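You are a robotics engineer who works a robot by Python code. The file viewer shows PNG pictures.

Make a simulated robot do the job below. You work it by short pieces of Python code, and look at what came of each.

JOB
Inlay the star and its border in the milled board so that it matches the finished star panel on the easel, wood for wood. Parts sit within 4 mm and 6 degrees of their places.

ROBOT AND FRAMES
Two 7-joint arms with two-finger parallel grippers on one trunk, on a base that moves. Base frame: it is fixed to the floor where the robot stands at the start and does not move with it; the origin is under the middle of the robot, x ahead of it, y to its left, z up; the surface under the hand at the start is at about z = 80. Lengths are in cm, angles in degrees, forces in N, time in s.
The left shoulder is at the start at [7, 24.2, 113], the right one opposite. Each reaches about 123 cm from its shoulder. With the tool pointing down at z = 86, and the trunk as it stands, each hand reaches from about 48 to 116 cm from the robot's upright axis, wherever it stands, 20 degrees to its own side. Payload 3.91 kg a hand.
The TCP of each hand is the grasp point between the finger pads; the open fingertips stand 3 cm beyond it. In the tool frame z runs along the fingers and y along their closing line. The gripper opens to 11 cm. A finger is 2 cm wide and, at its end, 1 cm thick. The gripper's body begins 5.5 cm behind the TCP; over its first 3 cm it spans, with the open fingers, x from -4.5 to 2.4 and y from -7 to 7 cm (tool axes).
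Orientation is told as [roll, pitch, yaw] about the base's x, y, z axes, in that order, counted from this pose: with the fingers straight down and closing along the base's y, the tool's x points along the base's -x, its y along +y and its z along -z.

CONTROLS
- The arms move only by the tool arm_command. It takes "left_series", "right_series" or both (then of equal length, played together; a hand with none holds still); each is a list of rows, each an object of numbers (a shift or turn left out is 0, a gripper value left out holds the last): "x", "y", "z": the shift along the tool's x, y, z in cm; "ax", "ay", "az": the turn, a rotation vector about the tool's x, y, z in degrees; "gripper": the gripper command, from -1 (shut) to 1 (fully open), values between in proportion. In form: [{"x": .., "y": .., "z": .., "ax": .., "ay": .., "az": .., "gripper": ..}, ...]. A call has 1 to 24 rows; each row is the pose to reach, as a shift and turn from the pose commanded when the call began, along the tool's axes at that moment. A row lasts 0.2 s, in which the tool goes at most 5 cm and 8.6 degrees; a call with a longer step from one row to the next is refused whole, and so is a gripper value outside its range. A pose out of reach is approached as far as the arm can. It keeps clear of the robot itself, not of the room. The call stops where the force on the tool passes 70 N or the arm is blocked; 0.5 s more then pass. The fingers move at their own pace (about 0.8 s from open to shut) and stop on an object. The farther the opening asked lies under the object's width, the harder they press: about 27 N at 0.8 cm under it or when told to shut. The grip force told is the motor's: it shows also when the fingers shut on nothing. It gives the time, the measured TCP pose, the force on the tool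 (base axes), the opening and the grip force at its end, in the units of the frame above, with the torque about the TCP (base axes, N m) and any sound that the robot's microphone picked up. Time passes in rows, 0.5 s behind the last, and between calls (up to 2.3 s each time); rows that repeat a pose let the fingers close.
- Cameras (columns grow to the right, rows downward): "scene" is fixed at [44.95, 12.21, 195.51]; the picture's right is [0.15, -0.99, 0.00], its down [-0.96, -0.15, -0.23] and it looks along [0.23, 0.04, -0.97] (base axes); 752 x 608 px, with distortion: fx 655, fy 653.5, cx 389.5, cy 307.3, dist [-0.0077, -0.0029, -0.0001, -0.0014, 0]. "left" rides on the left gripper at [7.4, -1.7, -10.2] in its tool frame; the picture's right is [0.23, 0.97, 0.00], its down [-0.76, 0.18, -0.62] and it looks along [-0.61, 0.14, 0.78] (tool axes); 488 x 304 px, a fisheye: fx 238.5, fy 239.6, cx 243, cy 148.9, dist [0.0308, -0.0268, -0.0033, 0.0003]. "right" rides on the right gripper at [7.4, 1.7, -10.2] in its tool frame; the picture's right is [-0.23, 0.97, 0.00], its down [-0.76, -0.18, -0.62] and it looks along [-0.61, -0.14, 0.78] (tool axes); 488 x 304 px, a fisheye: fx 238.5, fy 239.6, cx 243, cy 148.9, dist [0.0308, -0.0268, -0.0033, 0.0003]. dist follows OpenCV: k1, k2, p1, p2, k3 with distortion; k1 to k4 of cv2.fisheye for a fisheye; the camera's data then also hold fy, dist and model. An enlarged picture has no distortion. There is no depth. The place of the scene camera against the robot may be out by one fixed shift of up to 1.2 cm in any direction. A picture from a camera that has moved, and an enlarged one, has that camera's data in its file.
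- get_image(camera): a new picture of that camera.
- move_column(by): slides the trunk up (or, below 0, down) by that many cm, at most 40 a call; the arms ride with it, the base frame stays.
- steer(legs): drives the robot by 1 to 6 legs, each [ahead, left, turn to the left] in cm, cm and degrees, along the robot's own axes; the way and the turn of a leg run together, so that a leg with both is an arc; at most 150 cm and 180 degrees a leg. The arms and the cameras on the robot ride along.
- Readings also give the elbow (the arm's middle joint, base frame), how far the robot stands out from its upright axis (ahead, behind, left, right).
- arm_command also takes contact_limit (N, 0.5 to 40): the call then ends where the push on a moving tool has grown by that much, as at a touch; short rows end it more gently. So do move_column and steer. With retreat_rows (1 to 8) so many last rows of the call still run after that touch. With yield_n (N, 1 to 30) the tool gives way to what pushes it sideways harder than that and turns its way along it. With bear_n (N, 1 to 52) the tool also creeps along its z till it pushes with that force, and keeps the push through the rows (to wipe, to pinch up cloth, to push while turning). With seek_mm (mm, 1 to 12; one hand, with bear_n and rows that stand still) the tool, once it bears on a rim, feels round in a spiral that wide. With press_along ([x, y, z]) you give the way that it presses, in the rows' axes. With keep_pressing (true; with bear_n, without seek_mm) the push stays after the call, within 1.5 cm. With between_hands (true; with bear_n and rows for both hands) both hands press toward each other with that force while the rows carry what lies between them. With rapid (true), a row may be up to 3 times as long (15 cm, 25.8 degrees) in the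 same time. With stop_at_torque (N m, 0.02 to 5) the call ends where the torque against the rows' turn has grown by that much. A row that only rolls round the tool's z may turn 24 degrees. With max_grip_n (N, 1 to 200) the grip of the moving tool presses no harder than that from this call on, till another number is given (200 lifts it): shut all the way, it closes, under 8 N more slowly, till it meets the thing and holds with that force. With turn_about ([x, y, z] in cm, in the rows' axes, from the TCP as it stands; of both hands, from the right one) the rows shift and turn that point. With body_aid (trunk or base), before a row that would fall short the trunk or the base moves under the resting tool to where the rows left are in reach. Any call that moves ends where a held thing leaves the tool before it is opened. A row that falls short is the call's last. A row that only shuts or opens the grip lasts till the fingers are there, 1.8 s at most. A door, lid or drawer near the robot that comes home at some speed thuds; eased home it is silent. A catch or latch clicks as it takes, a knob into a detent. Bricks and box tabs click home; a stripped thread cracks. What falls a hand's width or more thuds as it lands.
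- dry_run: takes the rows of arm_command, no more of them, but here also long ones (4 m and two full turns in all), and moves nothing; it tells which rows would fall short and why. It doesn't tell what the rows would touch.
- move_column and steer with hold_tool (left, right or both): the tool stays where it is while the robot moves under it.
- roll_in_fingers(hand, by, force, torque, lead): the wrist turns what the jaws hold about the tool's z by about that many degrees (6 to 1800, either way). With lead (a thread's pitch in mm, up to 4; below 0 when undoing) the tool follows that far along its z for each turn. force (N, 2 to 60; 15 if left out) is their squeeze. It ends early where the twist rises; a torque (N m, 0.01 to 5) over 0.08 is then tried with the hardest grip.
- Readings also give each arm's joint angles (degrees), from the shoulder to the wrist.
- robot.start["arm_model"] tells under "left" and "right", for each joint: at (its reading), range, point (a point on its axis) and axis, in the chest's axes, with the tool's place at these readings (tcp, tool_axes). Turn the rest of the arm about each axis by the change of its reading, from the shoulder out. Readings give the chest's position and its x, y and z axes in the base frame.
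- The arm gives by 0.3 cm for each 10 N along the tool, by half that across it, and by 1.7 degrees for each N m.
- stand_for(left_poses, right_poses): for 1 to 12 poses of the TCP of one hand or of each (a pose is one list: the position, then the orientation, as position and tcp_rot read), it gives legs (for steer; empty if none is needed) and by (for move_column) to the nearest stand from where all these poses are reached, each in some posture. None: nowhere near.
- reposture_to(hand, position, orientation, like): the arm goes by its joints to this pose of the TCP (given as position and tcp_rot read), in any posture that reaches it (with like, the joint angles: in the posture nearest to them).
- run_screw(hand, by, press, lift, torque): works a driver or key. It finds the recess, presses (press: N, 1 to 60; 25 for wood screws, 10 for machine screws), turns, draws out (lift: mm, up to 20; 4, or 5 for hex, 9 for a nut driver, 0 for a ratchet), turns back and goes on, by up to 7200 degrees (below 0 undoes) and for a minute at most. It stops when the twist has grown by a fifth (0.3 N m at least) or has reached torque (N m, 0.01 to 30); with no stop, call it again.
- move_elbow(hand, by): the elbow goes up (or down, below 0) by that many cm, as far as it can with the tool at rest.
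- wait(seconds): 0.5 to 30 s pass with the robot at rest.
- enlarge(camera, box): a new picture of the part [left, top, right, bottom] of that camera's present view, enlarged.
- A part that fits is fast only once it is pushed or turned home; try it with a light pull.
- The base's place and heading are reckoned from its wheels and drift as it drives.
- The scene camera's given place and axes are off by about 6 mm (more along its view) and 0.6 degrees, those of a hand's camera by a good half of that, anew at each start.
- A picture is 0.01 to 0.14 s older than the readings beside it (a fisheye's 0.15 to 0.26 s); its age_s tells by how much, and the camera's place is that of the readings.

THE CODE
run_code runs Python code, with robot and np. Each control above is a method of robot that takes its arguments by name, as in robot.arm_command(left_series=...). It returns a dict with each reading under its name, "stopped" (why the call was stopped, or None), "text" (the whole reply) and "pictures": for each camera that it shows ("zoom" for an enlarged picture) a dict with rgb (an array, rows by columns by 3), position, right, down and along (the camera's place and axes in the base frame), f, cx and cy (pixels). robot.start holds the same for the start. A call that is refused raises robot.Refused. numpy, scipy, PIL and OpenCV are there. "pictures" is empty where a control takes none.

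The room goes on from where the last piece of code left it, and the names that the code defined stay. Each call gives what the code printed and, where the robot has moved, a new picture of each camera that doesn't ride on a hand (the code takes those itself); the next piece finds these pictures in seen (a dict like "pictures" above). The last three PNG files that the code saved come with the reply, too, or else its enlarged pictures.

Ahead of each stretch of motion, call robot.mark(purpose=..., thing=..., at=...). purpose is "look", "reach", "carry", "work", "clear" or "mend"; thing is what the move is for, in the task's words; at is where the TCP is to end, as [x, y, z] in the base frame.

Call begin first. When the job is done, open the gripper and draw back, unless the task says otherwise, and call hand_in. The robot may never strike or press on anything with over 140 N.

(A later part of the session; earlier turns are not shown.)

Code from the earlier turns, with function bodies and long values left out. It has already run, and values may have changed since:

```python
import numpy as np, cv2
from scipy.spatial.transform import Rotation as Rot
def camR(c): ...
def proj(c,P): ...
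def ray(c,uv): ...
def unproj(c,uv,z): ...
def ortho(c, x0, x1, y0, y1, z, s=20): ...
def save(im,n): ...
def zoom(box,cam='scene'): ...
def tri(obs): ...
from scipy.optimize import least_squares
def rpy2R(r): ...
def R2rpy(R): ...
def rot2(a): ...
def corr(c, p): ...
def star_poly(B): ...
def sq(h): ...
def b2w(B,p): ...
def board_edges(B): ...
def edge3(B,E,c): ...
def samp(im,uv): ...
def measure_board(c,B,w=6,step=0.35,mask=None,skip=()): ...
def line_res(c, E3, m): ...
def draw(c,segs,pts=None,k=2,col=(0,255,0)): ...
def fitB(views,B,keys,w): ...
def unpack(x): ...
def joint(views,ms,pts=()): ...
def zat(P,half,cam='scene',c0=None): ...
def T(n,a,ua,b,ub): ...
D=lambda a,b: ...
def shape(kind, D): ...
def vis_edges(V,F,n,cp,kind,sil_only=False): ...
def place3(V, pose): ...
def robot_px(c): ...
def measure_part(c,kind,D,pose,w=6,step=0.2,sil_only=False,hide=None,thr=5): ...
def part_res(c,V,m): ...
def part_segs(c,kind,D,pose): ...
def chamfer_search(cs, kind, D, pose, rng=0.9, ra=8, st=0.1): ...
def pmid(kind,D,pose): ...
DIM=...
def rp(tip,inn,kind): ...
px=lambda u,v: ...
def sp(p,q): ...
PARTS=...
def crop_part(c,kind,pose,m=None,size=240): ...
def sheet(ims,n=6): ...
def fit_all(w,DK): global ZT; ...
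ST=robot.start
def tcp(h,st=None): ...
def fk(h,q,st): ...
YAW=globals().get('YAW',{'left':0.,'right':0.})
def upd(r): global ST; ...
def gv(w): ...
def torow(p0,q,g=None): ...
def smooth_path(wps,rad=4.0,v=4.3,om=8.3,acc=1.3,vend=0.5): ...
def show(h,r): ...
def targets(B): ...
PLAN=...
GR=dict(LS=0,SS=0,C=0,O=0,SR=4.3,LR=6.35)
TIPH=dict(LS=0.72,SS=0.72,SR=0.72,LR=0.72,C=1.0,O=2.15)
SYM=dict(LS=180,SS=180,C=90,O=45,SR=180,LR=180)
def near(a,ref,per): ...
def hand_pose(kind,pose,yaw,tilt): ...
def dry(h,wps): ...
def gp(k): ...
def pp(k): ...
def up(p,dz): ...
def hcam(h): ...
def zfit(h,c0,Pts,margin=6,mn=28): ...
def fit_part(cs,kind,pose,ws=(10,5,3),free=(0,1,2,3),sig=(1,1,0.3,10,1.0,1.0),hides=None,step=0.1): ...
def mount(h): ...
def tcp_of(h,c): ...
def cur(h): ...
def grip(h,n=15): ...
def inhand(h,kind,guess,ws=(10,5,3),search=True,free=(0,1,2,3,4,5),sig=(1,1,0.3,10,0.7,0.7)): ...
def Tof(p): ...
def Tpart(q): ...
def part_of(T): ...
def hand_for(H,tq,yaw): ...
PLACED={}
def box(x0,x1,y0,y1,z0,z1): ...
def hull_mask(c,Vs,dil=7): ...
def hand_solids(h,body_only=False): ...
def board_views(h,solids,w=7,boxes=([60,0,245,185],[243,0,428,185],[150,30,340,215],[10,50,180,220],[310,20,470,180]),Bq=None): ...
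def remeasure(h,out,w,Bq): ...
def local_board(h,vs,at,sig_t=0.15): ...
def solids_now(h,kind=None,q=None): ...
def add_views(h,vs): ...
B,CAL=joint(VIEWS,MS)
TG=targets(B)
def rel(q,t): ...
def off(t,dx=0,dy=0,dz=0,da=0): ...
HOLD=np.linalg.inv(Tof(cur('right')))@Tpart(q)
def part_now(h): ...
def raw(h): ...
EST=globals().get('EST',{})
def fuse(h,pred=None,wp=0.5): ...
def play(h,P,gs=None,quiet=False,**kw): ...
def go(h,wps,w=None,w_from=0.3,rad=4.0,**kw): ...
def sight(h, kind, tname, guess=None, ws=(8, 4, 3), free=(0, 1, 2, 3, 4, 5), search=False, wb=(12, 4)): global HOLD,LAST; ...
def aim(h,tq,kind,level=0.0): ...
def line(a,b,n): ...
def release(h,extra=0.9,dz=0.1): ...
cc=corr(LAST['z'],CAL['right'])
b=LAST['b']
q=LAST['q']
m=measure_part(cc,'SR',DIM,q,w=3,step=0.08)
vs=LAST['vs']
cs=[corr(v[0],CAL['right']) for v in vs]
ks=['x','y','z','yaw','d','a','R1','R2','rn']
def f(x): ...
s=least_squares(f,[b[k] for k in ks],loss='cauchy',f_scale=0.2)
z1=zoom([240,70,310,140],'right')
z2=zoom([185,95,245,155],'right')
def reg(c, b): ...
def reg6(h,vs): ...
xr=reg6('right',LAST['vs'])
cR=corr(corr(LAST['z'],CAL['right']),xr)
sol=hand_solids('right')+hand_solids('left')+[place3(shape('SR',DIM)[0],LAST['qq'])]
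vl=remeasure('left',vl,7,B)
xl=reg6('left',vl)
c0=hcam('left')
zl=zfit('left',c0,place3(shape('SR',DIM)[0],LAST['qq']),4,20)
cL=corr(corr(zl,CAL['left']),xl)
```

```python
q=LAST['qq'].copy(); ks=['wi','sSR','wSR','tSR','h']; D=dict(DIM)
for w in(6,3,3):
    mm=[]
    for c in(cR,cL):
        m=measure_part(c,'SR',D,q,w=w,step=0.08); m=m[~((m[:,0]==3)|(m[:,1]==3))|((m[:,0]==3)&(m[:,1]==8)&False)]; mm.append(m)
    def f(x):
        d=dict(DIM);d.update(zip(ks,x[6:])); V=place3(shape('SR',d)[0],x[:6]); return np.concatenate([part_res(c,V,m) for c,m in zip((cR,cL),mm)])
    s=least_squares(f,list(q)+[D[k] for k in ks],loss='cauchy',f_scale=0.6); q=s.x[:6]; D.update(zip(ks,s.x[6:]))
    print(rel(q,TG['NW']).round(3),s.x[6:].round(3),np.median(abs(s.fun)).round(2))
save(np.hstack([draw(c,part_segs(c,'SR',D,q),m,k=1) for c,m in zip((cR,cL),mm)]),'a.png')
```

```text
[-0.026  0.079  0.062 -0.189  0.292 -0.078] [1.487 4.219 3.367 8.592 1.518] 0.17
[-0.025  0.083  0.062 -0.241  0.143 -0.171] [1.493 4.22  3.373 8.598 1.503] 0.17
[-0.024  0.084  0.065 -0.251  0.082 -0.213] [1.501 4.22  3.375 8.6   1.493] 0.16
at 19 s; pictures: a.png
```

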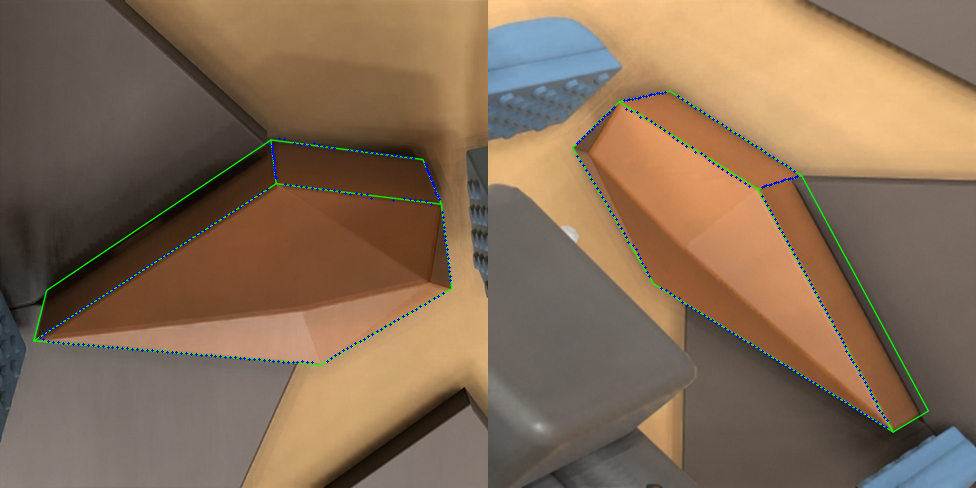

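```python
DIM.update(h=1.49,tSR=8.61,sSR=4.22,wSR=3.385,wi=1.51,tLR=11.63,sLR=4.23,wLR=3.385,w=1.885,wc=1.88,H=1.79,hc=2.63,Hc=3.23,wo=3.74,ho=3.2,Ho=3.82)
PLACED['rb2']=q[:4].copy(); PLACED['rb2'][2]=TG['NW'][2]
STATIONS=[('right',corr(LAST['z'],CAL['right']),xr)]
lib8='''
def grid(x0,x1,y0,y1,z0,z1,n=(3,3,3)): return np.array([(x,y,z) for x in np.linspace(x0,x1,n[0]) for y in np.linspace(y0,y1,n[1]) for z in np.linspace(z0,z1,n[2])])
def sd_box(P,T,half):
    q=abs((P-T[:3,3])@T[:3,:3])-half; return np.linalg.norm(np.maximum(q,0),axis=1)+np.minimum(q.max(1),0)
def tool_pts(h,w):
    s=1 if h=='left' else -1; w=w/2
    f=np.concatenate([grid(-1,1.1,k*w,k*(w+1.0),0.3,3,(3,2,2)) for k in(-1,1)]+[grid(-1,1.1,k*w,k*(w+1.7),-5.5,0.3,(2,2,3)) for k in(-1,1)])
    sph=np.array([(0,0,-19)])+4.8*Rot.random(120,random_state=1).apply([1,0,0])
    body=np.concatenate([grid(-2.5,2.5,-5.6,5.6,-11.5,-5.5,(3,5,3)),grid(-4.5,-2.5,-2.5,2.5,-11.5,-5.5),grid(5.7,9.6,-s*1.7-2,-s*1.7+2,-13,-8.5),sph,np.array([(3.8*np.cos(a),3.8*np.sin(a),-13) for a in np.arange(0,6.28,.5)])])
    return f,body
Te=np.eye(4); Te[:3,:3]=Rot.from_euler('ZY',[-0.92,-60],degrees=True).as_matrix(); Te[:3,3]=[100.7,5.0,95.2]
Te1=Te.copy(); Te1[:3,3]+=Te[:3,2]*-0.9; Te2=Te.copy(); Te2[:3,3]+=Te[:3,2]*1.3
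def clearance(h,P,w,held=None,skip=()):
    f,body=tool_pts(h,w); out={}
    hp=np.zeros((0,3))
    if held:
        V,F,n=shape(PARTS[held][0],DIM); hp=np.concatenate([np.linspace(V[i],V[(i+1)%n],6) for i in range(n)]); hp=hp@HOLD[:3,:3].T+HOLD[:3,3]
    P=np.array(P); P=np.concatenate([np.linspace(a,b,4)[:-1] for a,b in zip(P[:-1],P[1:])]+[P[-1:]])
    A=np.concatenate([np.concatenate([f,body,hp])@T[:3,:3].T+T[:3,3] for T in map(Tof,P)])
    out['easel']=min(sd_box(A,Te1,[16.3,16.3,0.9]).min(),sd_box(A,Te2,[14.8,14.8,1.3]).min(),sd_box(A,Tpart([90.7,5.2,81.6,-1]),[1.3,13,1.6]).min())
    out['wall']=(111.3+(A[:,1]-5)*0.018-A[:,0]).min()
    best=(99,None)
    for k,(kind,p) in PARTS.items():
        if k==held or k in skip: continue
        p=PLACED.get(k,p); V,F,n=shape(kind,DIM); Vw=place3(V,p); near_=A[(np.linalg.norm(A-Vw.mean(0),axis=1)<11)]
        if not len(near_): continue
        d=np.full(len(near_),-99.)
        for fc in F:
            N=np.cross(Vw[fc[1]]-Vw[fc[0]],Vw[fc[2]]-Vw[fc[0]]); N/=np.linalg.norm(N); d=np.maximum(d,(near_-Vw[fc[0]])@N)
        if d.min()<best[0]: best=(d.min(),k)
    out['part']=best[0]; out['board']=sd_box(A,Tpart([B['x'],B['y'],B['z']-0.8,B['yaw']]),[16.2,16.2,0.8]).min()
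    o='left' if h=='right' else 'right'; T=Tof(EST[o]); O=np.concatenate(tool_pts(o,ST[o+'_gripper_width']))@T[:3,:3].T+T[:3,3]
    from scipy.spatial import cKDTree
    out['hand']=cKDTree(O).query(A)[0].min()
    return {k:round(float(v),1) for k,v in out.items()},best[1]
def safe_go(h,wps,w=None,held=None,skip=(),mins=None,test=False,**kw):
    sk={k:kw[k] for k in('v','om','acc','vend') if k in kw}
    P=smooth_path([EST[h]]+list(wps),kw.get('rad',4.0),**sk); w0=ST[h+'_gripper_width']; n=len(P); k=int(kw.get('w_from',0.3)*n)
    c1=clearance(h,[EST[h]]+list(P[:k+1]),w0,held,skip); c2=clearance(h,P[k:],w or w0,held,skip)
    print('  rows',n,'clear',c1,c2)
    m=dict(easel=1.0,wall=0.8,part=0.15,board=0.1,hand=4); m.update(mins or {})
    ok=all(c[0][k]>=m[k] for c in(c1,c2) for k in m)
    if test: return ok
    assert ok,'too close'
    return go(h,wps,w=w,**kw)
OPEN=dict(LS=4.2,SS=4.2,C=4.4,O=6.2,SR=5.6,LR=5.2)
NAME=dict(lc='long cream strip',lb='long brown strip',sb='short brown strip',sc='short cream strip',cr='red corner',cy='yellow corner',O='red centre',ry='yellow short ray',rb='brown short ray',rc='cream long ray',rr='red long ray')
def mark(purpose,k,p): robot.mark(purpose=purpose,thing=NAME[k[:2]],at=[round(float(v),1) for v in p[:3]])
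def at_z(p,z): q=np.array(p,float); q[2]=z; return q
def look_part(k):
    global IM
    h=PLAN[k][0]; kind,pose=PARTS[k]; c0=hcam(h); z=zfit(h,c0,place3(shape(kind,DIM)[0],pose),12); cc=corr(z,CAL[h]); hm=hull_mask(cc,hand_solids(h,True),9)
    q=chamfer_search([cc],kind,DIM,pose,rng=0.6,ra=6 if kind in 'CO' else 2,st=0.06)
    q,m,info=fit_part([cc],kind,q,hides=[hm],sig=(1,1,0.2,10,1,1))
    print('  look',k,'was',np.round(pose,2),'now',q[:4].round(2),info['n'],info['inl'],info['med'])
    IM=np.hstack([draw(cc,part_segs(cc,kind,DIM,q),m[0],k=1),cv2.resize(c0['rgb'],(783,488))])
    ok=info['inl']>0.6*info['n'] and info['n']>60
    return q,ok
def reach(k,via=(),lift=True,zt=90.5,**kw):
    h=PLAN[k][0]; g=gp(k); a=EST[h].copy(); mark('reach',k,g)
    hov=g.copy(); hov[:3]-=rpy2R(g[3:])[:,2]*2.8; top=g.copy(); top[:3]-=rpy2R(g[3:])[:,2]*(max(zt,g[2]+5.5)-g[2])
    wps=([at_z(a,max(zt,a[2]+4.5))] if lift else [])+list(via)+[top,hov]
    r=safe_go(h,wps,w=OPEN[PARTS[k][0]],**kw)
    if kw.get('test'): return r
    assert not r['stopped']
    return look_part(k)
'''
open('lib8.py','w').write(lib8); exec(lib8)
q,ok=reach('rb1'); print(ok); save(IM,'a.png')
```

```text
rows 13 clear ({'easel': 10.4, 'wall': 25.9, 'part': 0.4, 'board': 0.1, 'hand': 11.5}, 'rb2') ({'easel': 6.0, 'wall': 16.3, 'part': 2.3, 'board': 4.6, 'hand': 17.6}, 'rb1')
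  right t 22.0 stop None [84.29, -18.91, 86.84] [-0.1, 0.0, -152.0] F [0.5, -0.1, 0.5] T [-0.02, 0.02, -0.01] w 5.54 0.1 q [77.9, 40.0, -79.3, 93.4, -99.4, 92.9, 24.2] {}
  look rb1 was [  88.18  -16.8    80.4  -151.56] now [  88.4   -16.94   80.1  -151.47] 205 160 0.27
True
at 22 s; pictures: scene, a.png
```

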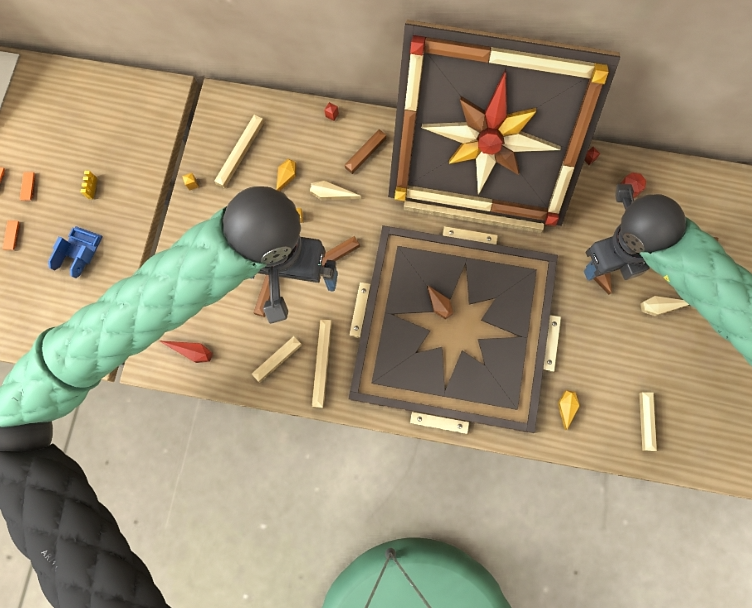

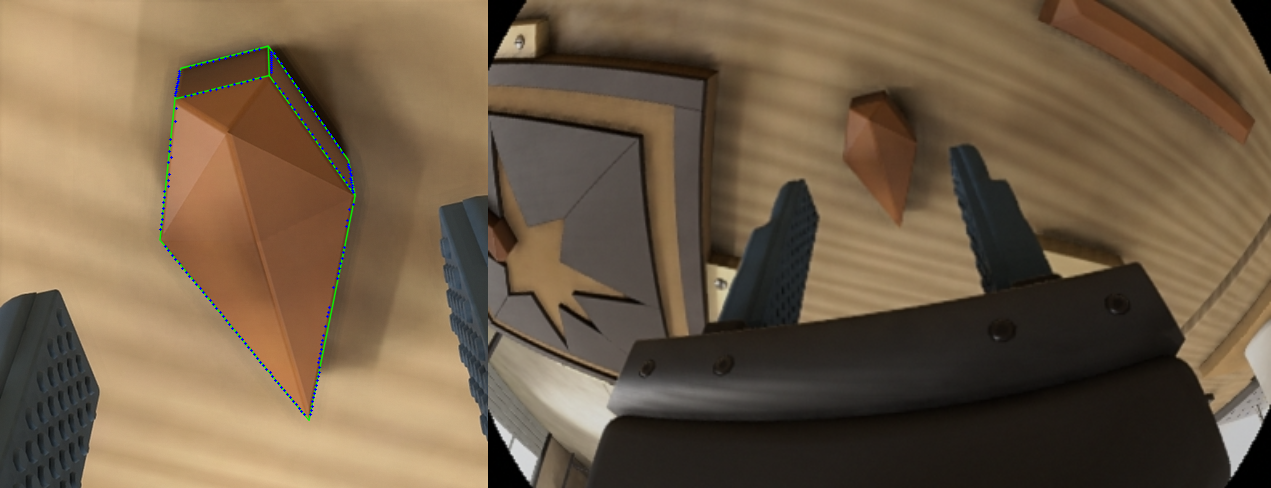

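```python
s5=open('lib5.py').read().replace("np.sqrt(vend**2+2*acc*(s[-1]-sm))))","np.minimum(np.sqrt(vend**2+2*acc*(s[-1]-sm)),0.12+1.6*(s[-1]-sm))))")
exec(s5[s5.index('def smooth_path'):s5.index('def show')])
TIPH.update(LS=0.76,SS=0.76,SR=0.76,LR=0.76)
ZTAB=80.3
def grasp(k,q,n=15):
    global HOLD,IM2
    h=PLAN[k][0]; kind=PARTS[k][0]; c=cur(h); dz=EST[h][2]-c[2]
    q=q[:4].copy(); q[2]=0.6*q[2]+0.4*(ZTAB-dz); EST[h]=c.copy()
    g=hand_pose(kind,q,PLAN[k][2],PLAN[k][4]); print('  grasp',g.round(2),'from',c.round(2))
    P=smooth_path([c,g],acc=1.0); r=play(h,P[:-1].tolist()[:-1]+[g] if len(P)>3 else P)
    assert not r['stopped'] and abs(r[h+'_contact_force'][2])<6
    r=grip(h,n); fuse(h,EST[h].copy(),0.6)
    q2,info,z,IM2=inhand(h,kind,np.r_[q[:3]+cur(h)[:3]-g[:3],q[3]],free=(0,1,2,3))
    HOLD=np.linalg.inv(Tof(cur(h)))@Tpart(q2); gpt=HOLD@[GR[kind],0,0,1]
    print('  held',q2.round(2),info['n'],info['inl'],info['med'],'grip pt in tool',gpt[:3].round(2),'cur',cur(h).round(2))
    assert info['inl']>0.5*info['n']
    return q2
def carry(k,hz,dx=0.0,dy=0.0,via=(),zt=90.5,lift=None,**kw):
    h=PLAN[k][0]; kind=PARTS[k][0]; tq=off(TG[PLAN[k][1]],dx=dx,dy=dy); a=EST[h].copy()
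    cands=[hand_for(HOLD,off(tq,da=d),PLAN[k][3]) for d in (np.arange(0,360,SYM[kind]) if kind not in('LR','SR') else [0])]
    t=min(cands,key=lambda t:abs(t[5]-PLAN[k][3])); mark('carry',k,t); print('  target',t.round(2))
    r=safe_go(h,[at_z(a,max(zt,a[2]+4.5)) if lift is None else lift]+list(via)+[at_z(t,max(zt,t[2]+hz+3)),up(t,hz)],held=k,**kw)
    if kw.get('test'): return r
    assert not r['stopped']
    return sight(h,kind,PLAN[k][1],search=True)
grasp('rb1',q); save(IM2,'a.png')
e=carry('rb1',1.0,dx=-0.18); save(LAST['im'],'b.png')
```

```text
grasp [  84.63  -19.     83.94    0.      0.   -151.47] from [  84.23  -19.07   86.88   -0.19   -0.07 -151.86]
  right t 23.7 stop None [84.86, -18.69, 83.81] [0.1, 0.3, -151.5] F [0.6, -0.3, -0.2] T [0.01, -0.02, 0.0] w 5.54 0.0 q [76.3, 39.5, -80.0, 92.3, -101.1, 90.8, 23.1] {}
  right t 25.6 stop None [84.87, -18.7, 83.79] [0.3, 0.2, -151.4] F [-0.4, 0.0, -0.8] T [-0.01, -0.04, -0.01] w 3.3 12.8 q [76.3, 39.4, -80.2, 92.2, -101.2, 91.0, 23.2] {}
  held [  88.63  -16.85   80.17 -151.33    0.      0.  ] 198 175 0.25 grip pt in tool [0.04 0.09 3.56] cur [  84.76  -18.84   83.73    0.38    0.09 -151.4 ]
  target [  67.29    2.81   85.08    0.38    0.09 -136.13]
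  rows 12 clear ({'easel': 5.0, 'wall': 16.0, 'part': 5.1, 'board': 4.8, 'hand': 33.3}, 'rc3') ({'easel': 8.2, 'wall': 20.7, 'part': 3.7, 'board': 0.5, 'hand': 16.0}, 'rb2')
  right t 28.3 stop None [67.35, 3.01, 85.88] [0.3, 0.4, -136.3] F [-0.1, 0.4, -0.5] T [-0.02, 0.0, -0.01] w 3.3 13.2 q [77.1, 27.5, -83.1, 110.4, -101.4, 94.4, 37.9] {}
  sight SE origin [-0.04 -0.01  1.32 -0.51 -0.48  1.03] grip pt [-0.04 -0.05  1.24] part 192 152 0.34 board [ 0.11  0.21 -0.4  -0.05] 728 0.077
at 28 s; pictures: scene, a.png, b.png
```

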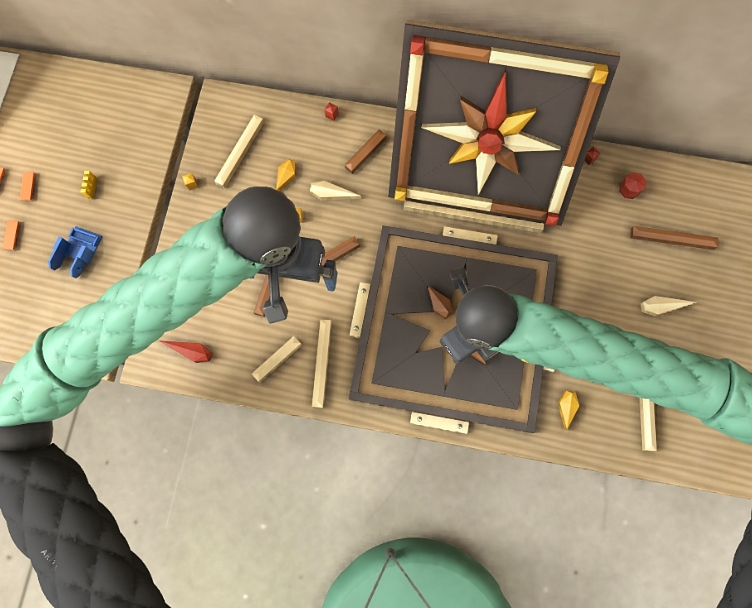

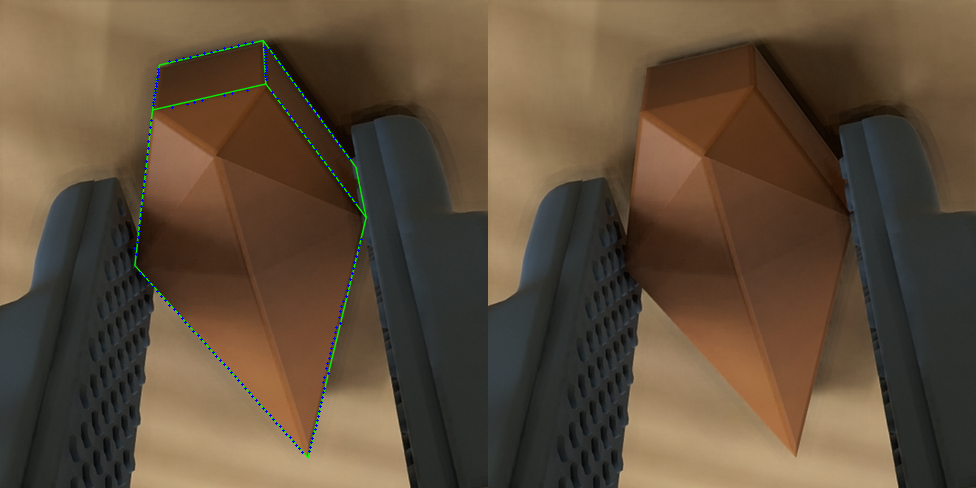

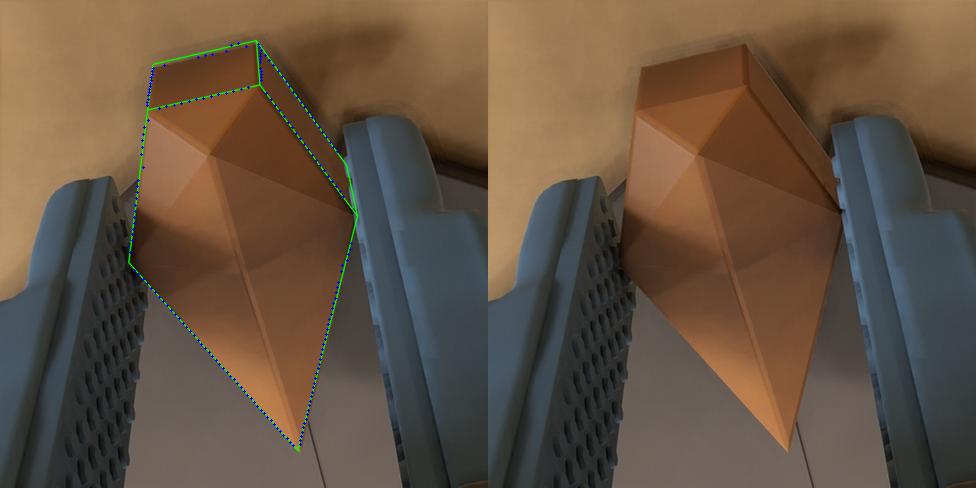

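```python
dB=np.array([0.1,0.1,-0.2]); B['x']+=dB[0];B['y']+=dB[1];B['z']+=dB[2]; TG=targets(B); ZTAB=80.25
PLACED['rb2'][:3]+=dB; EST['right'][:3]+=dB
for k in PARTS: PARTS[k][1][2]=ZTAB
def step(k,dz,dx=0,dy=0,level=0.0,n=None,cl=None,see=True,hold=0):
    h=PLAN[k][0]; kind=PARTS[k][0]; a=EST[h].copy(); t=aim(h,off(TG[PLAN[k][1]],dx=dx,dy=dy,dz=dz),kind,level)
    print('  step',(t-a).round(2))
    n=n or max(2,int(np.ceil(abs(t[2]-a[2])/0.3))); s=np.linspace(0,1,n+1)[1:]
    P=a+np.minimum(1,s*2)[:,None]*(t-a); P[:,2]=a[2]+(1-(1-s)**1.6)*(t[2]-a[2])
    r=play(h,list(P)+[t]*hold,**({'contact_limit':cl} if cl else {}))
    if see: sight(h,kind,PLAN[k][1],ws=(6,3))
    return r
r=step('rb1',0.7,dx=-0.18,cl=5)
```

```text
step [ 0.14  0.06 -0.54  0.    0.    0.51]
  right t 29.1 stop None [67.52, 3.05, 85.38] [0.2, 0.2, -135.7] F [0.2, -0.3, 0.0] T [0.02, 0.03, 0.01] w 3.3 13.0 q [76.9, 27.4, -83.3, 110.1, -101.7, 94.2, 37.2] {}
  sight SE origin [-0.21 -0.08  0.65 -0.06 -0.66  1.09] grip pt [-0.21 -0.09  0.57] part 196 155 0.27 board [ 0.14 -0.    0.05 -0.08] 700 0.144
at 29 s; pictures: scene, 219_zoom.png, 220_zoom.png, 221_zoom.png
```

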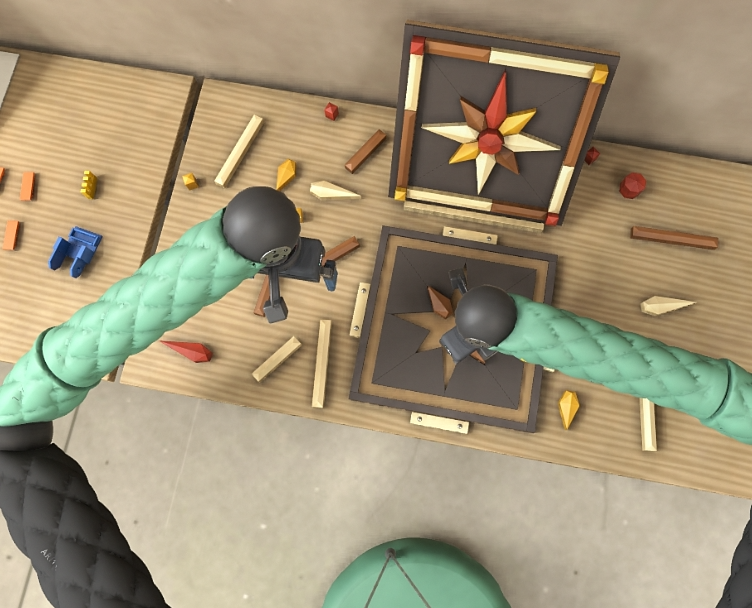

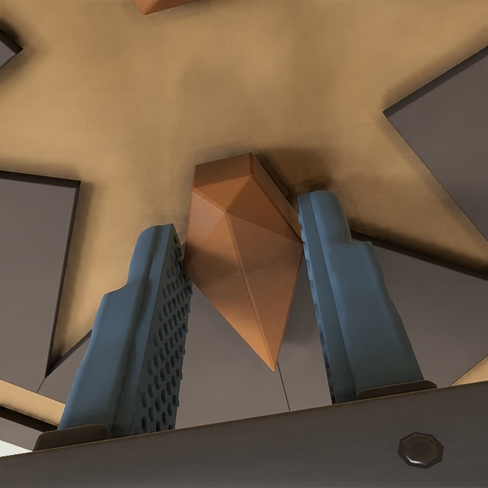

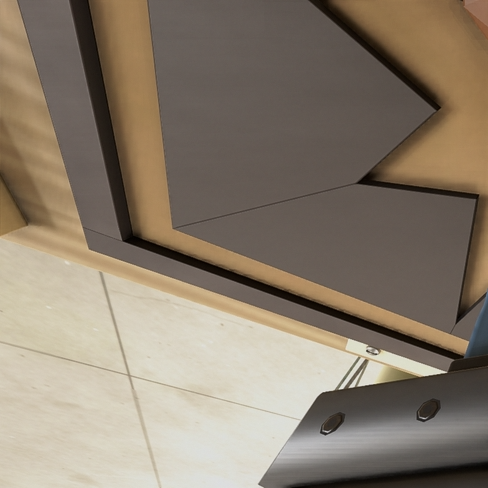

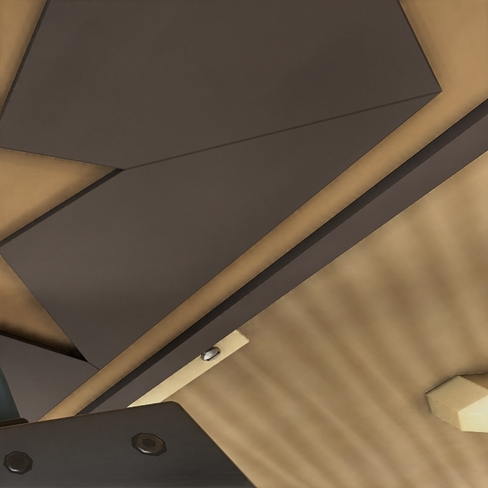

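```python
def Tcam(c):
    T=np.eye(4); u,_,vt=np.linalg.svd(camR(c)); T[:3,:3]=(u@vt).T; T[:3,3]=c['position']; return T
def reg6(h,vs,x0=None):
    E=board_edges(B); cs=[corr(v[0],CAL[h]) for v in vs]; E3=edge3(B,E,cs[0])[0]
    def f(x,s):
        r=np.concatenate([line_res(corr(c,x),E3,v[2])*300 for c,v in zip(cs,vs)])
        return np.r_[np.sign(r)*s*np.sqrt(np.log1p((r/s)**2)),x/np.array([.4,.4,.4,.3,.3,.3])*0.5]
    x=np.zeros(6) if x0 is None else x0
    for sc in(1.5,0.25): s=least_squares(f,x,args=(sc,)); x=s.x
    return x,len(s.fun),float(np.median(abs(s.fun)))
def remeas6(h,vs,w,x):
    for o in vs:
        m=measure_board(corr(corr(o[0],CAL[h]),x),B,w,step=0.3); o[2]=m[o[1][m[:,2].astype(int),m[:,1].astype(int)]==0]
    return vs
def sight(h,kind,tname,guess=None,ws=(8,4,3),free=(0,1,2,3,4,5),search=False,wb=(14,4)):
    global HOLD,LAST
    g=part_of(Tof(cur(h))@HOLD) if guess is None else guess
    q,info,z,im=inhand(h,kind,g,ws=ws,search=search,free=free)
    vs=board_views(h,solids_now(h,kind,q),w=wb[0]); x,n,med=reg6(h,vs); vs=remeas6(h,vs,wb[1],x); x,n,med=reg6(h,vs,x)
    HOLD=np.linalg.inv(Tof(cur(h)))@Tpart(q)
    c=corr(z,CAL[h]); Tb=Tcam(corr(c,x))@np.linalg.inv(Tcam(c))
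    T=Tb@Tof(cur(h)); r=R2rpy(T[:3,:3]); r[2]=near(r[2],YAW[h],360); EST[h]=np.r_[T[:3,3],r]
    qq=part_of(T@HOLD); e=rel(qq,TG[tname]); e[3]=e[3]-SYM[kind]*round(e[3]/SYM[kind])
    gpt=Tpart(qq)@[GR[kind],0,0,1]; eg=rel(np.r_[gpt[:3],qq[3:]],off(TG[tname],dx=GR[kind]))[:3]
    print('  sight',tname,'at',eg.round(2),'yaw,roll,pitch',e[3:].round(2),'| part',info['n'],info['inl'],info['med'],'| board',x.round(2),n,round(med,3),'| hand',EST[h].round(2))
    LAST=dict(h=h,vs=vs,x=x,q=q,z=z,im=im,e=e,eg=eg,qq=qq,kind=kind,cam=cur(h),Tb=Tb)
    STATIONS.append((h,{k:v for k,v in z.items() if k!='rgb'},x))
    return e
STATIONS=[]
e=sight('right','SR','SE'); r=upd(robot.wait(seconds=0.5)); e=sight('right','SR','SE'); save(LAST['im'],'a.png')
```

```text
sight SE at [-0.21 -0.07  0.57] yaw,roll,pitch [-0.21 -0.94  1.13] | part 200 158 0.25 | board [-0.01  0.04  0.11 -0.07 -0.14 -0.06] 686 0.035 | hand [  67.38    2.94   85.48    0.17    0.21 -135.67]
  sight SE at [-0.2  -0.09  0.5 ] yaw,roll,pitch [-0.24 -0.98  1.2 ] | part 201 162 0.25 | board [-0.03 -0.    0.2  -0.04 -0.14 -0.04] 677 0.037 | hand [  67.36    2.95   85.41    0.19    0.24 -135.68]
at 30 s; pictures: scene, a.png
```

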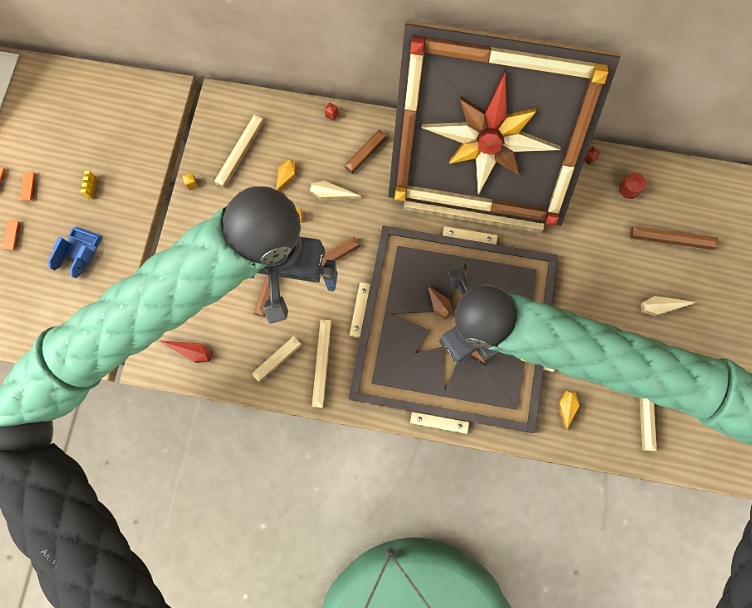

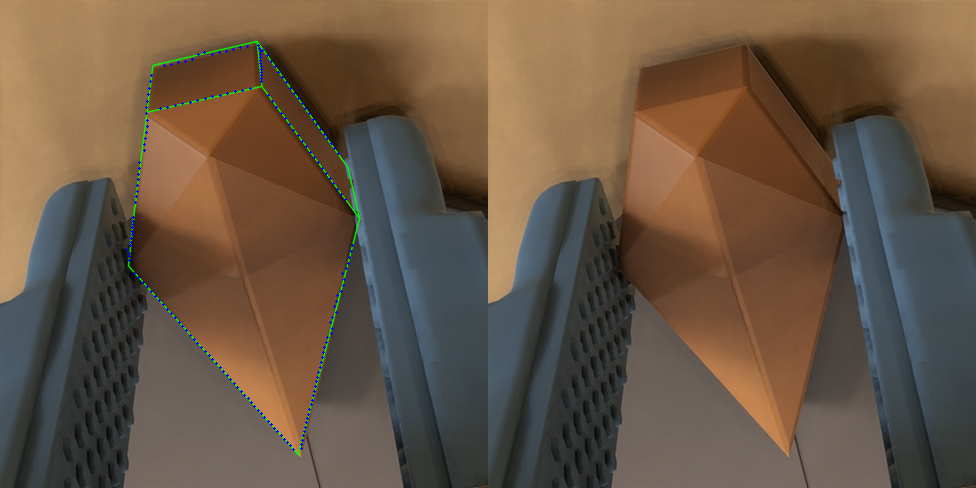

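```python
def seat(k,dxs=(0,0),dy=0,level=0.0,cl=7,zend=-0.2):
    h=PLAN[k][0]; kind=PARTS[k][0]; tg=TG[PLAN[k][1]]; a=EST[h].copy()
    z0=LAST['eg'][2]; t1=aim(h,off(tg,dx=dxs[0],dy=dy,dz=max(min(z0,0.62),z0-0.3)),kind,level); t2=aim(h,off(tg,dx=dxs[0],dy=dy,dz=0.25),kind,level); t3=aim(h,off(tg,dx=dxs[1],dy=dy,dz=0.12),kind,level); t4=aim(h,off(tg,dx=dxs[1],dy=dy,dz=zend),kind,level)
    print('  seat',(t1-a).round(2))
    P=[t1]+list(line(t1,t2,max(2,int(np.ceil((t1[2]-t2[2])/0.2)))))+[t3]+list(line(t3,t4,2))+[t4]
    r=play(h,P,contact_limit=cl); sight(h,kind,PLAN[k][1],ws=(6,3)); return r
r=seat('rb1',dxs=(-0.2,0.0)); save(LAST['im'],'a.png')
```

```text
seat [ 0.06 -0.06  0.    0.    0.    0.24]
  right t 31.2 stop None [67.46, 2.95, 85.07] [0.2, 0.4, -135.3] F [-1.4, 0.1, 6.0] T [0.04, 0.04, 0.0] w 3.3 13.6 q [76.6, 27.7, -83.5, 110.2, -102.0, 93.9, 36.6] {}
  sight SE at [ 0.   -0.03  0.12] yaw,roll,pitch [-0.09 -1.18  0.71] | part 199 170 0.28 | board [-0.15  0.04 -0.01  0.07 -0.08  0.06] 657 0.033 | hand [  67.26    2.76   85.      0.16    0.29 -135.25]
at 31 s; pictures: scene, a.png
```

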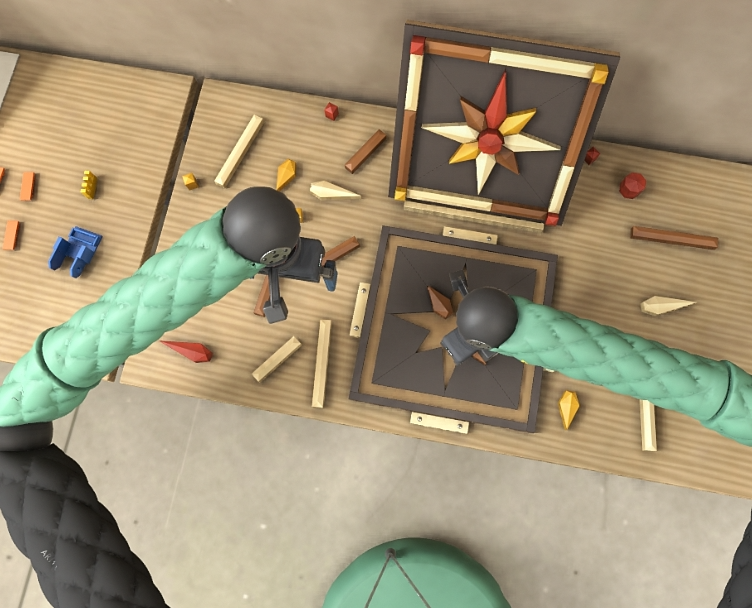

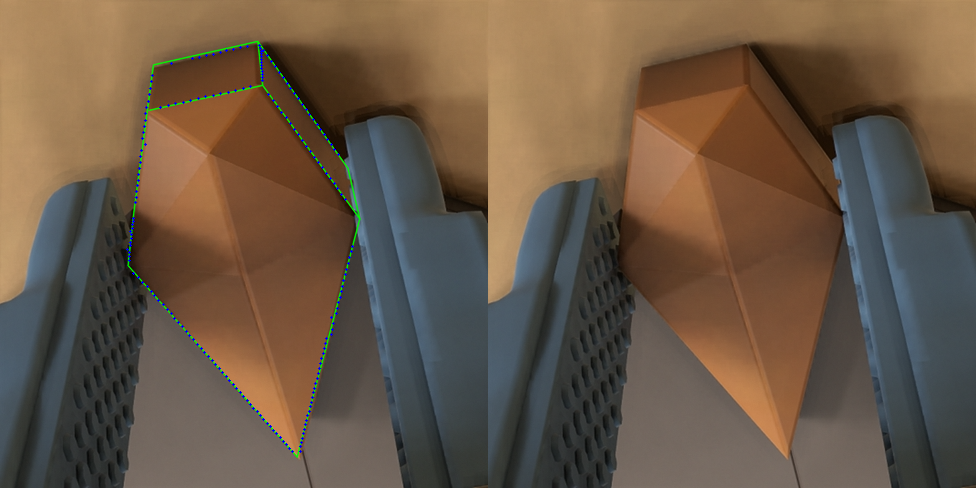

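```python
def let_go(k,extra=0.8):
    h=PLAN[k][0]; kind=PARTS[k][0]; mark('clear',k,up(EST[h],5)); g=part_of(Tof(cur(h))@HOLD)
    r=release(h,extra,0.1); sight(h,kind,PLAN[k][1],guess=g,ws=(12,6,3))
    PLACED[k]=LAST['qq'][:4].copy(); PLACED[k][2]=TG[PLAN[k][1]][2]
    return LAST['eg']
eg=let_go('rb1'); save(LAST['im'],'a.png')
assert eg[2]<0.25
q,ok=reach('ry2',mins=dict(board=-0.05)); print(ok); save(IM,'b.png')
```

```text
right t 31.9 stop None [67.52, 2.84, 84.85] [0.2, 0.2, -135.2] F [0.3, -0.1, 0.4] T [0.0, -0.03, 0.0] w 4.11 0.1 q [76.6, 27.7, -83.5, 110.2, -101.9, 93.9, 36.6] {}
  sight SE at [-0.   -0.02  0.14] yaw,roll,pitch [ 0.22 -1.2   0.69] | part 221 190 0.22 | board [-0.05  0.02  0.11 -0.07 -0.01 -0.08] 643 0.035 | hand [  67.3     2.71   84.89    0.07    0.18 -135.27]
  rows 10 clear ({'easel': 16.3, 'wall': 34.6, 'part': 0.3, 'board': 0.1, 'hand': 16.3}, 'rb1') ({'easel': 21.6, 'wall': 36.6, 'part': 2.3, 'board': 2.5, 'hand': 23.3}, 'ry2')
  right t 34.2 stop None [59.92, -15.43, 86.89] [0.0, 0.3, 179.8] F [0.3, -0.1, -0.3] T [-0.05, 0.03, 0.0] w 5.62 0.0 q [72.7, 49.3, -78.6, 127.2, -100.8, 95.0, 76.6] {}
  look ry2 was [ 63.98 -15.52  80.25 179.96] now [ 64.19 -15.62  80.02 180.07] 221 216 0.18
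True
at 34 s; pictures: scene, a.png, b.png
```

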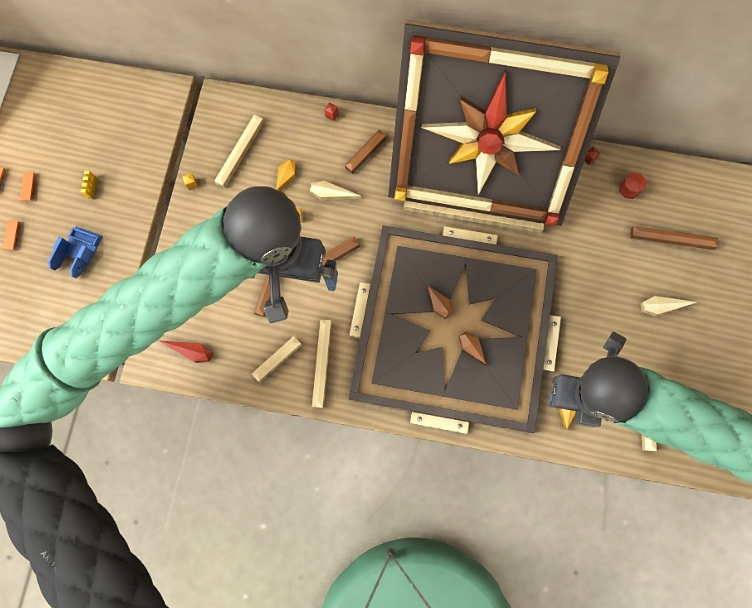

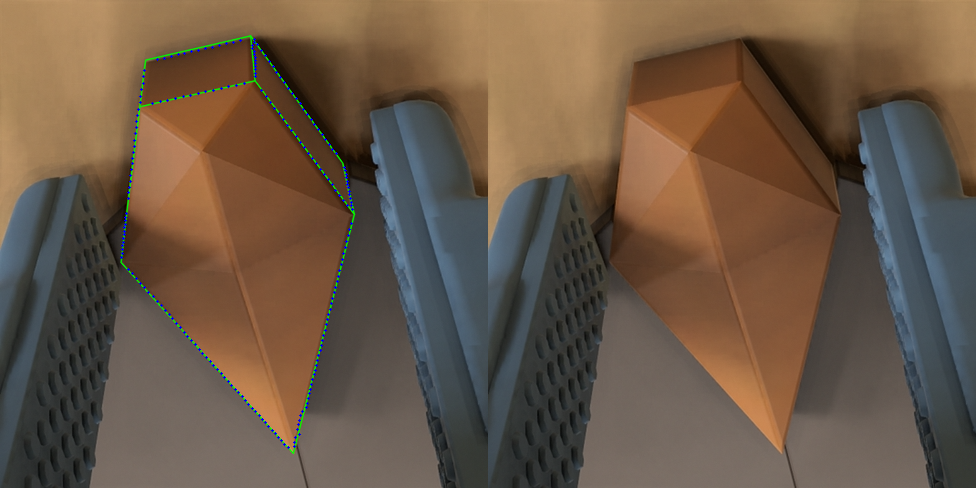

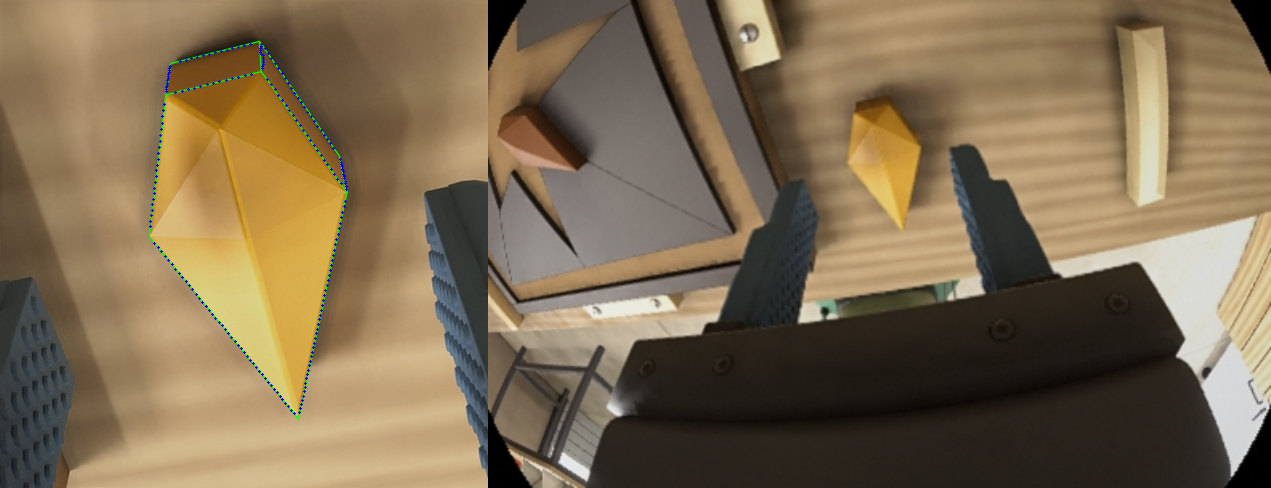

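```python
def go(h,wps,w=None,w_from=0.3,rad=4.0,hold=0,**kw):
    sk={k:kw.pop(k) for k in('v','om','acc','vend') if k in kw}
    P=smooth_path([EST[h]]+list(wps),rad,**sk); n=len(P)
    gs=None if w is None else [gv(w) if i>=int(w_from*n) else None for i in range(n+hold)]
    return play(h,list(P)+[P[-1]]*hold,gs,**kw)
TIPH.update(LS=0.84,SS=0.84,SR=0.84,LR=0.84)
def release(h,extra=0.9,dz=0.1):
    a=EST[h].copy(); w=ST[h+'_gripper_width']+extra; dz=0.08+0.03*max(0,ST[h+'_contact_force'][2])
    return play(h,[up(a,dz*0.5),up(a,dz)],[gv(w)]*2)
grasp('ry2',q); save(IM2,'a.png')
e=carry('ry2',0.9,dx=-0.18,hold=2); save(LAST['im'],'b.png')
```

```text
grasp [  59.89  -15.62   83.96    0.      0.   -179.93] from [  59.76  -15.37   86.87   -0.09    0.2  -180.19]
  right t 35.2 stop None [59.98, -15.65, 83.93] [0.1, -0.1, -179.9] F [0.3, -0.3, -0.2] T [0.01, -0.01, 0.01] w 5.62 0.0 q [70.8, 49.5, -79.8, 126.2, -103.0, 93.6, 75.0] {}
  right t 37.2 stop None [60.0, -15.69, 83.94] [0.3, -0.2, -179.8] F [-0.2, -0.3, -0.5] T [-0.01, 0.02, 0.0] w 3.31 13.3 q [70.8, 49.5, -79.8, 126.2, -103.1, 93.8, 75.0] {}
  held [ 64.08 -16.03  80.23 178.85   0.     0.  ] 206 203 0.08 grip pt in tool [-0.07  0.09  3.83] cur [  59.87  -15.84   84.06    0.27   -0.28 -179.71]
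  target [ 73.19   2.74  85.15   0.27  -0.28 -44.61]
  rows 21 clear ({'easel': 22.2, 'wall': 37.5, 'part': 8.9, 'board': 2.7, 'hand': 27.8}, 'sc2') ({'easel': 13.0, 'wall': 32.4, 'part': 1.4, 'board': 0.4, 'hand': 13.0}, 'rb1')
  right t 41.9 stop None [73.35, 2.78, 85.95] [0.6, -0.7, -44.8] F [0.8, -0.1, -0.5] T [0.02, 0.03, -0.02] w 3.31 13.3 q [80.4, 26.4, -85.8, 102.9, -99.8, 91.5, -59.1] {}
  sight NE at [ 0.08 -0.07  0.82] yaw,roll,pitch [-0.2  -0.05 -0.48] | part 194 193 0.1 | board [-0.25  0.05  0.05 -0.01 -0.01 -0.06] 633 0.03 | hand [ 73.3    2.51  85.95   0.47  -0.76 -44.78]
at 42 s; pictures: scene, a.png, b.png
```

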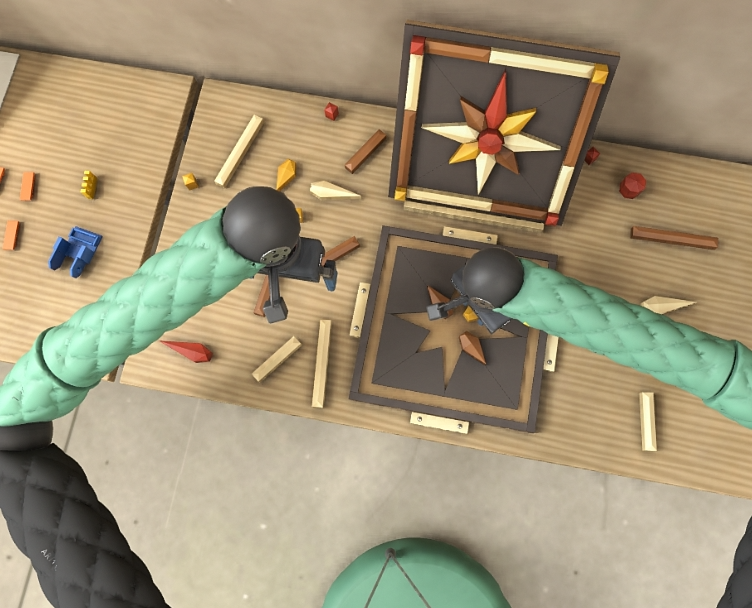

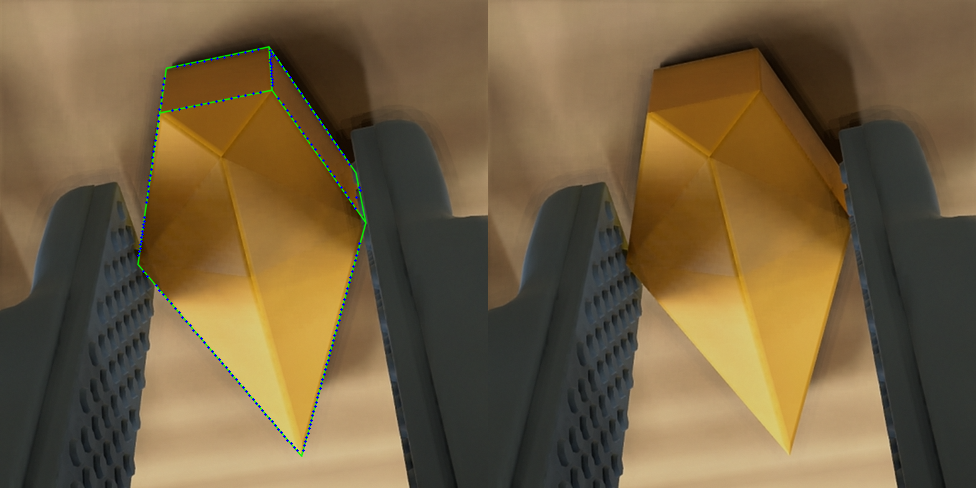

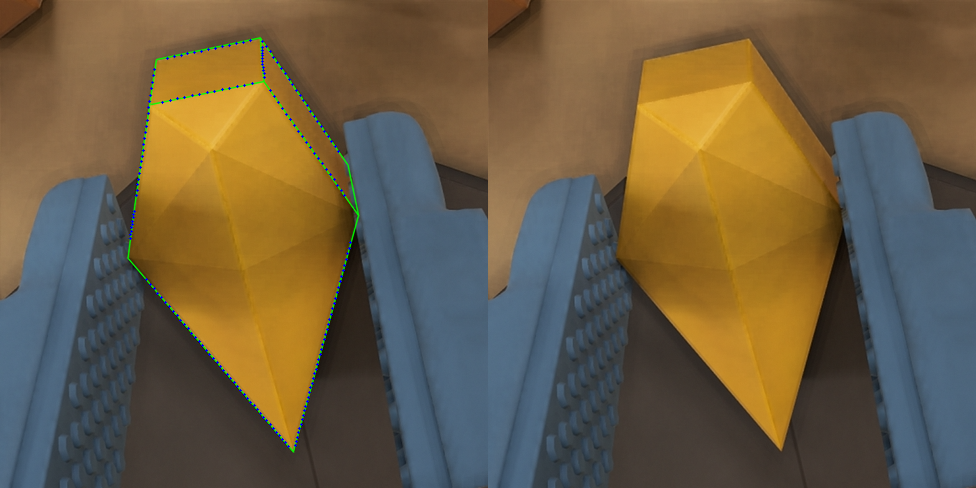

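```python
r=seat('ry2',dxs=(-0.18,0.02)); save(LAST['im'],'a.png')
```

```text
seat [-0.13  0.24 -0.2  -0.    0.    0.2 ]
  right t 43.5 stop None [73.36, 2.82, 85.27] [0.6, -0.7, -44.8] F [1.0, -2.7, 5.9] T [-0.08, 0.1, -0.01] w 3.31 13.4 q [80.0, 26.2, -86.1, 102.6, -100.3, 91.2, -59.2] {}
  sight NE at [0.02 0.01 0.11] yaw,roll,pitch [-0.21 -0.23  0.02] | part 192 192 0.12 | board [-0.15 -0.05  0.26  0.03 -0.09 -0.01] 599 0.028 | hand [ 73.31   2.61  85.25   0.42  -0.8  -44.79]
at 44 s; pictures: scene, a.png
```

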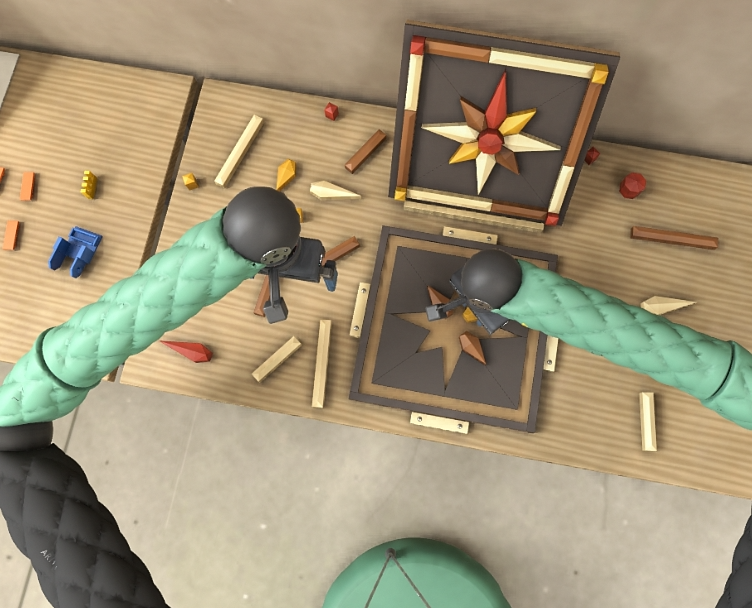

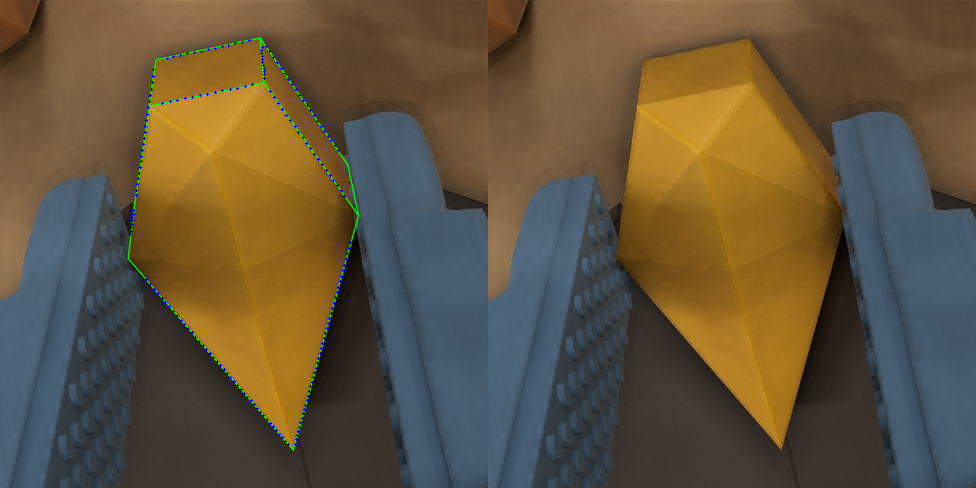

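```python
eg=let_go('ry2'); save(LAST['im'],'a.png')
assert eg[2]<0.25
q,ok=reach('rc3',mins=dict(board=-0.05)); print(ok); save(IM,'b.png')
```

```text
right t 44.4 stop None [73.38, 2.83, 85.26] [0.6, -0.4, -44.3] F [0.4, 0.0, -0.6] T [0.01, 0.01, -0.07] w 4.11 0.1 q [79.9, 26.3, -86.0, 102.7, -100.1, 90.9, -59.8] {}
  sight NE at [-0.    0.02  0.1 ] yaw,roll,pitch [-0.01 -0.34  0.12] | part 221 221 0.08 | board [-0.08  0.1   0.17 -0.11 -0.09 -0.04] 596 0.031 | hand [ 73.35   2.63  85.22   0.56  -0.48 -44.29]
  rows 13 clear ({'easel': 12.0, 'wall': 30.2, 'part': 0.3, 'board': 0.4, 'hand': 13.6}, 'ry2') ({'easel': 10.6, 'wall': 24.4, 'part': 2.4, 'board': 5.7, 'hand': 20.5}, 'rc3')
  right t 48.1 stop None [79.89, -30.81, 86.9] [-0.2, 0.1, -77.0] F [-0.7, 0.1, -0.3] T [-0.03, 0.02, 0.0] w 5.2 0.1 q [78.9, 52.5, -81.5, 100.0, -96.9, 90.7, -55.9] {}
  look rc3 was [ 78.71 -24.9   80.25 -76.67] now [ 78.92 -24.79  80.31 -76.72] 278 264 0.14
True
at 48 s; pictures: scene, a.png, b.png
```

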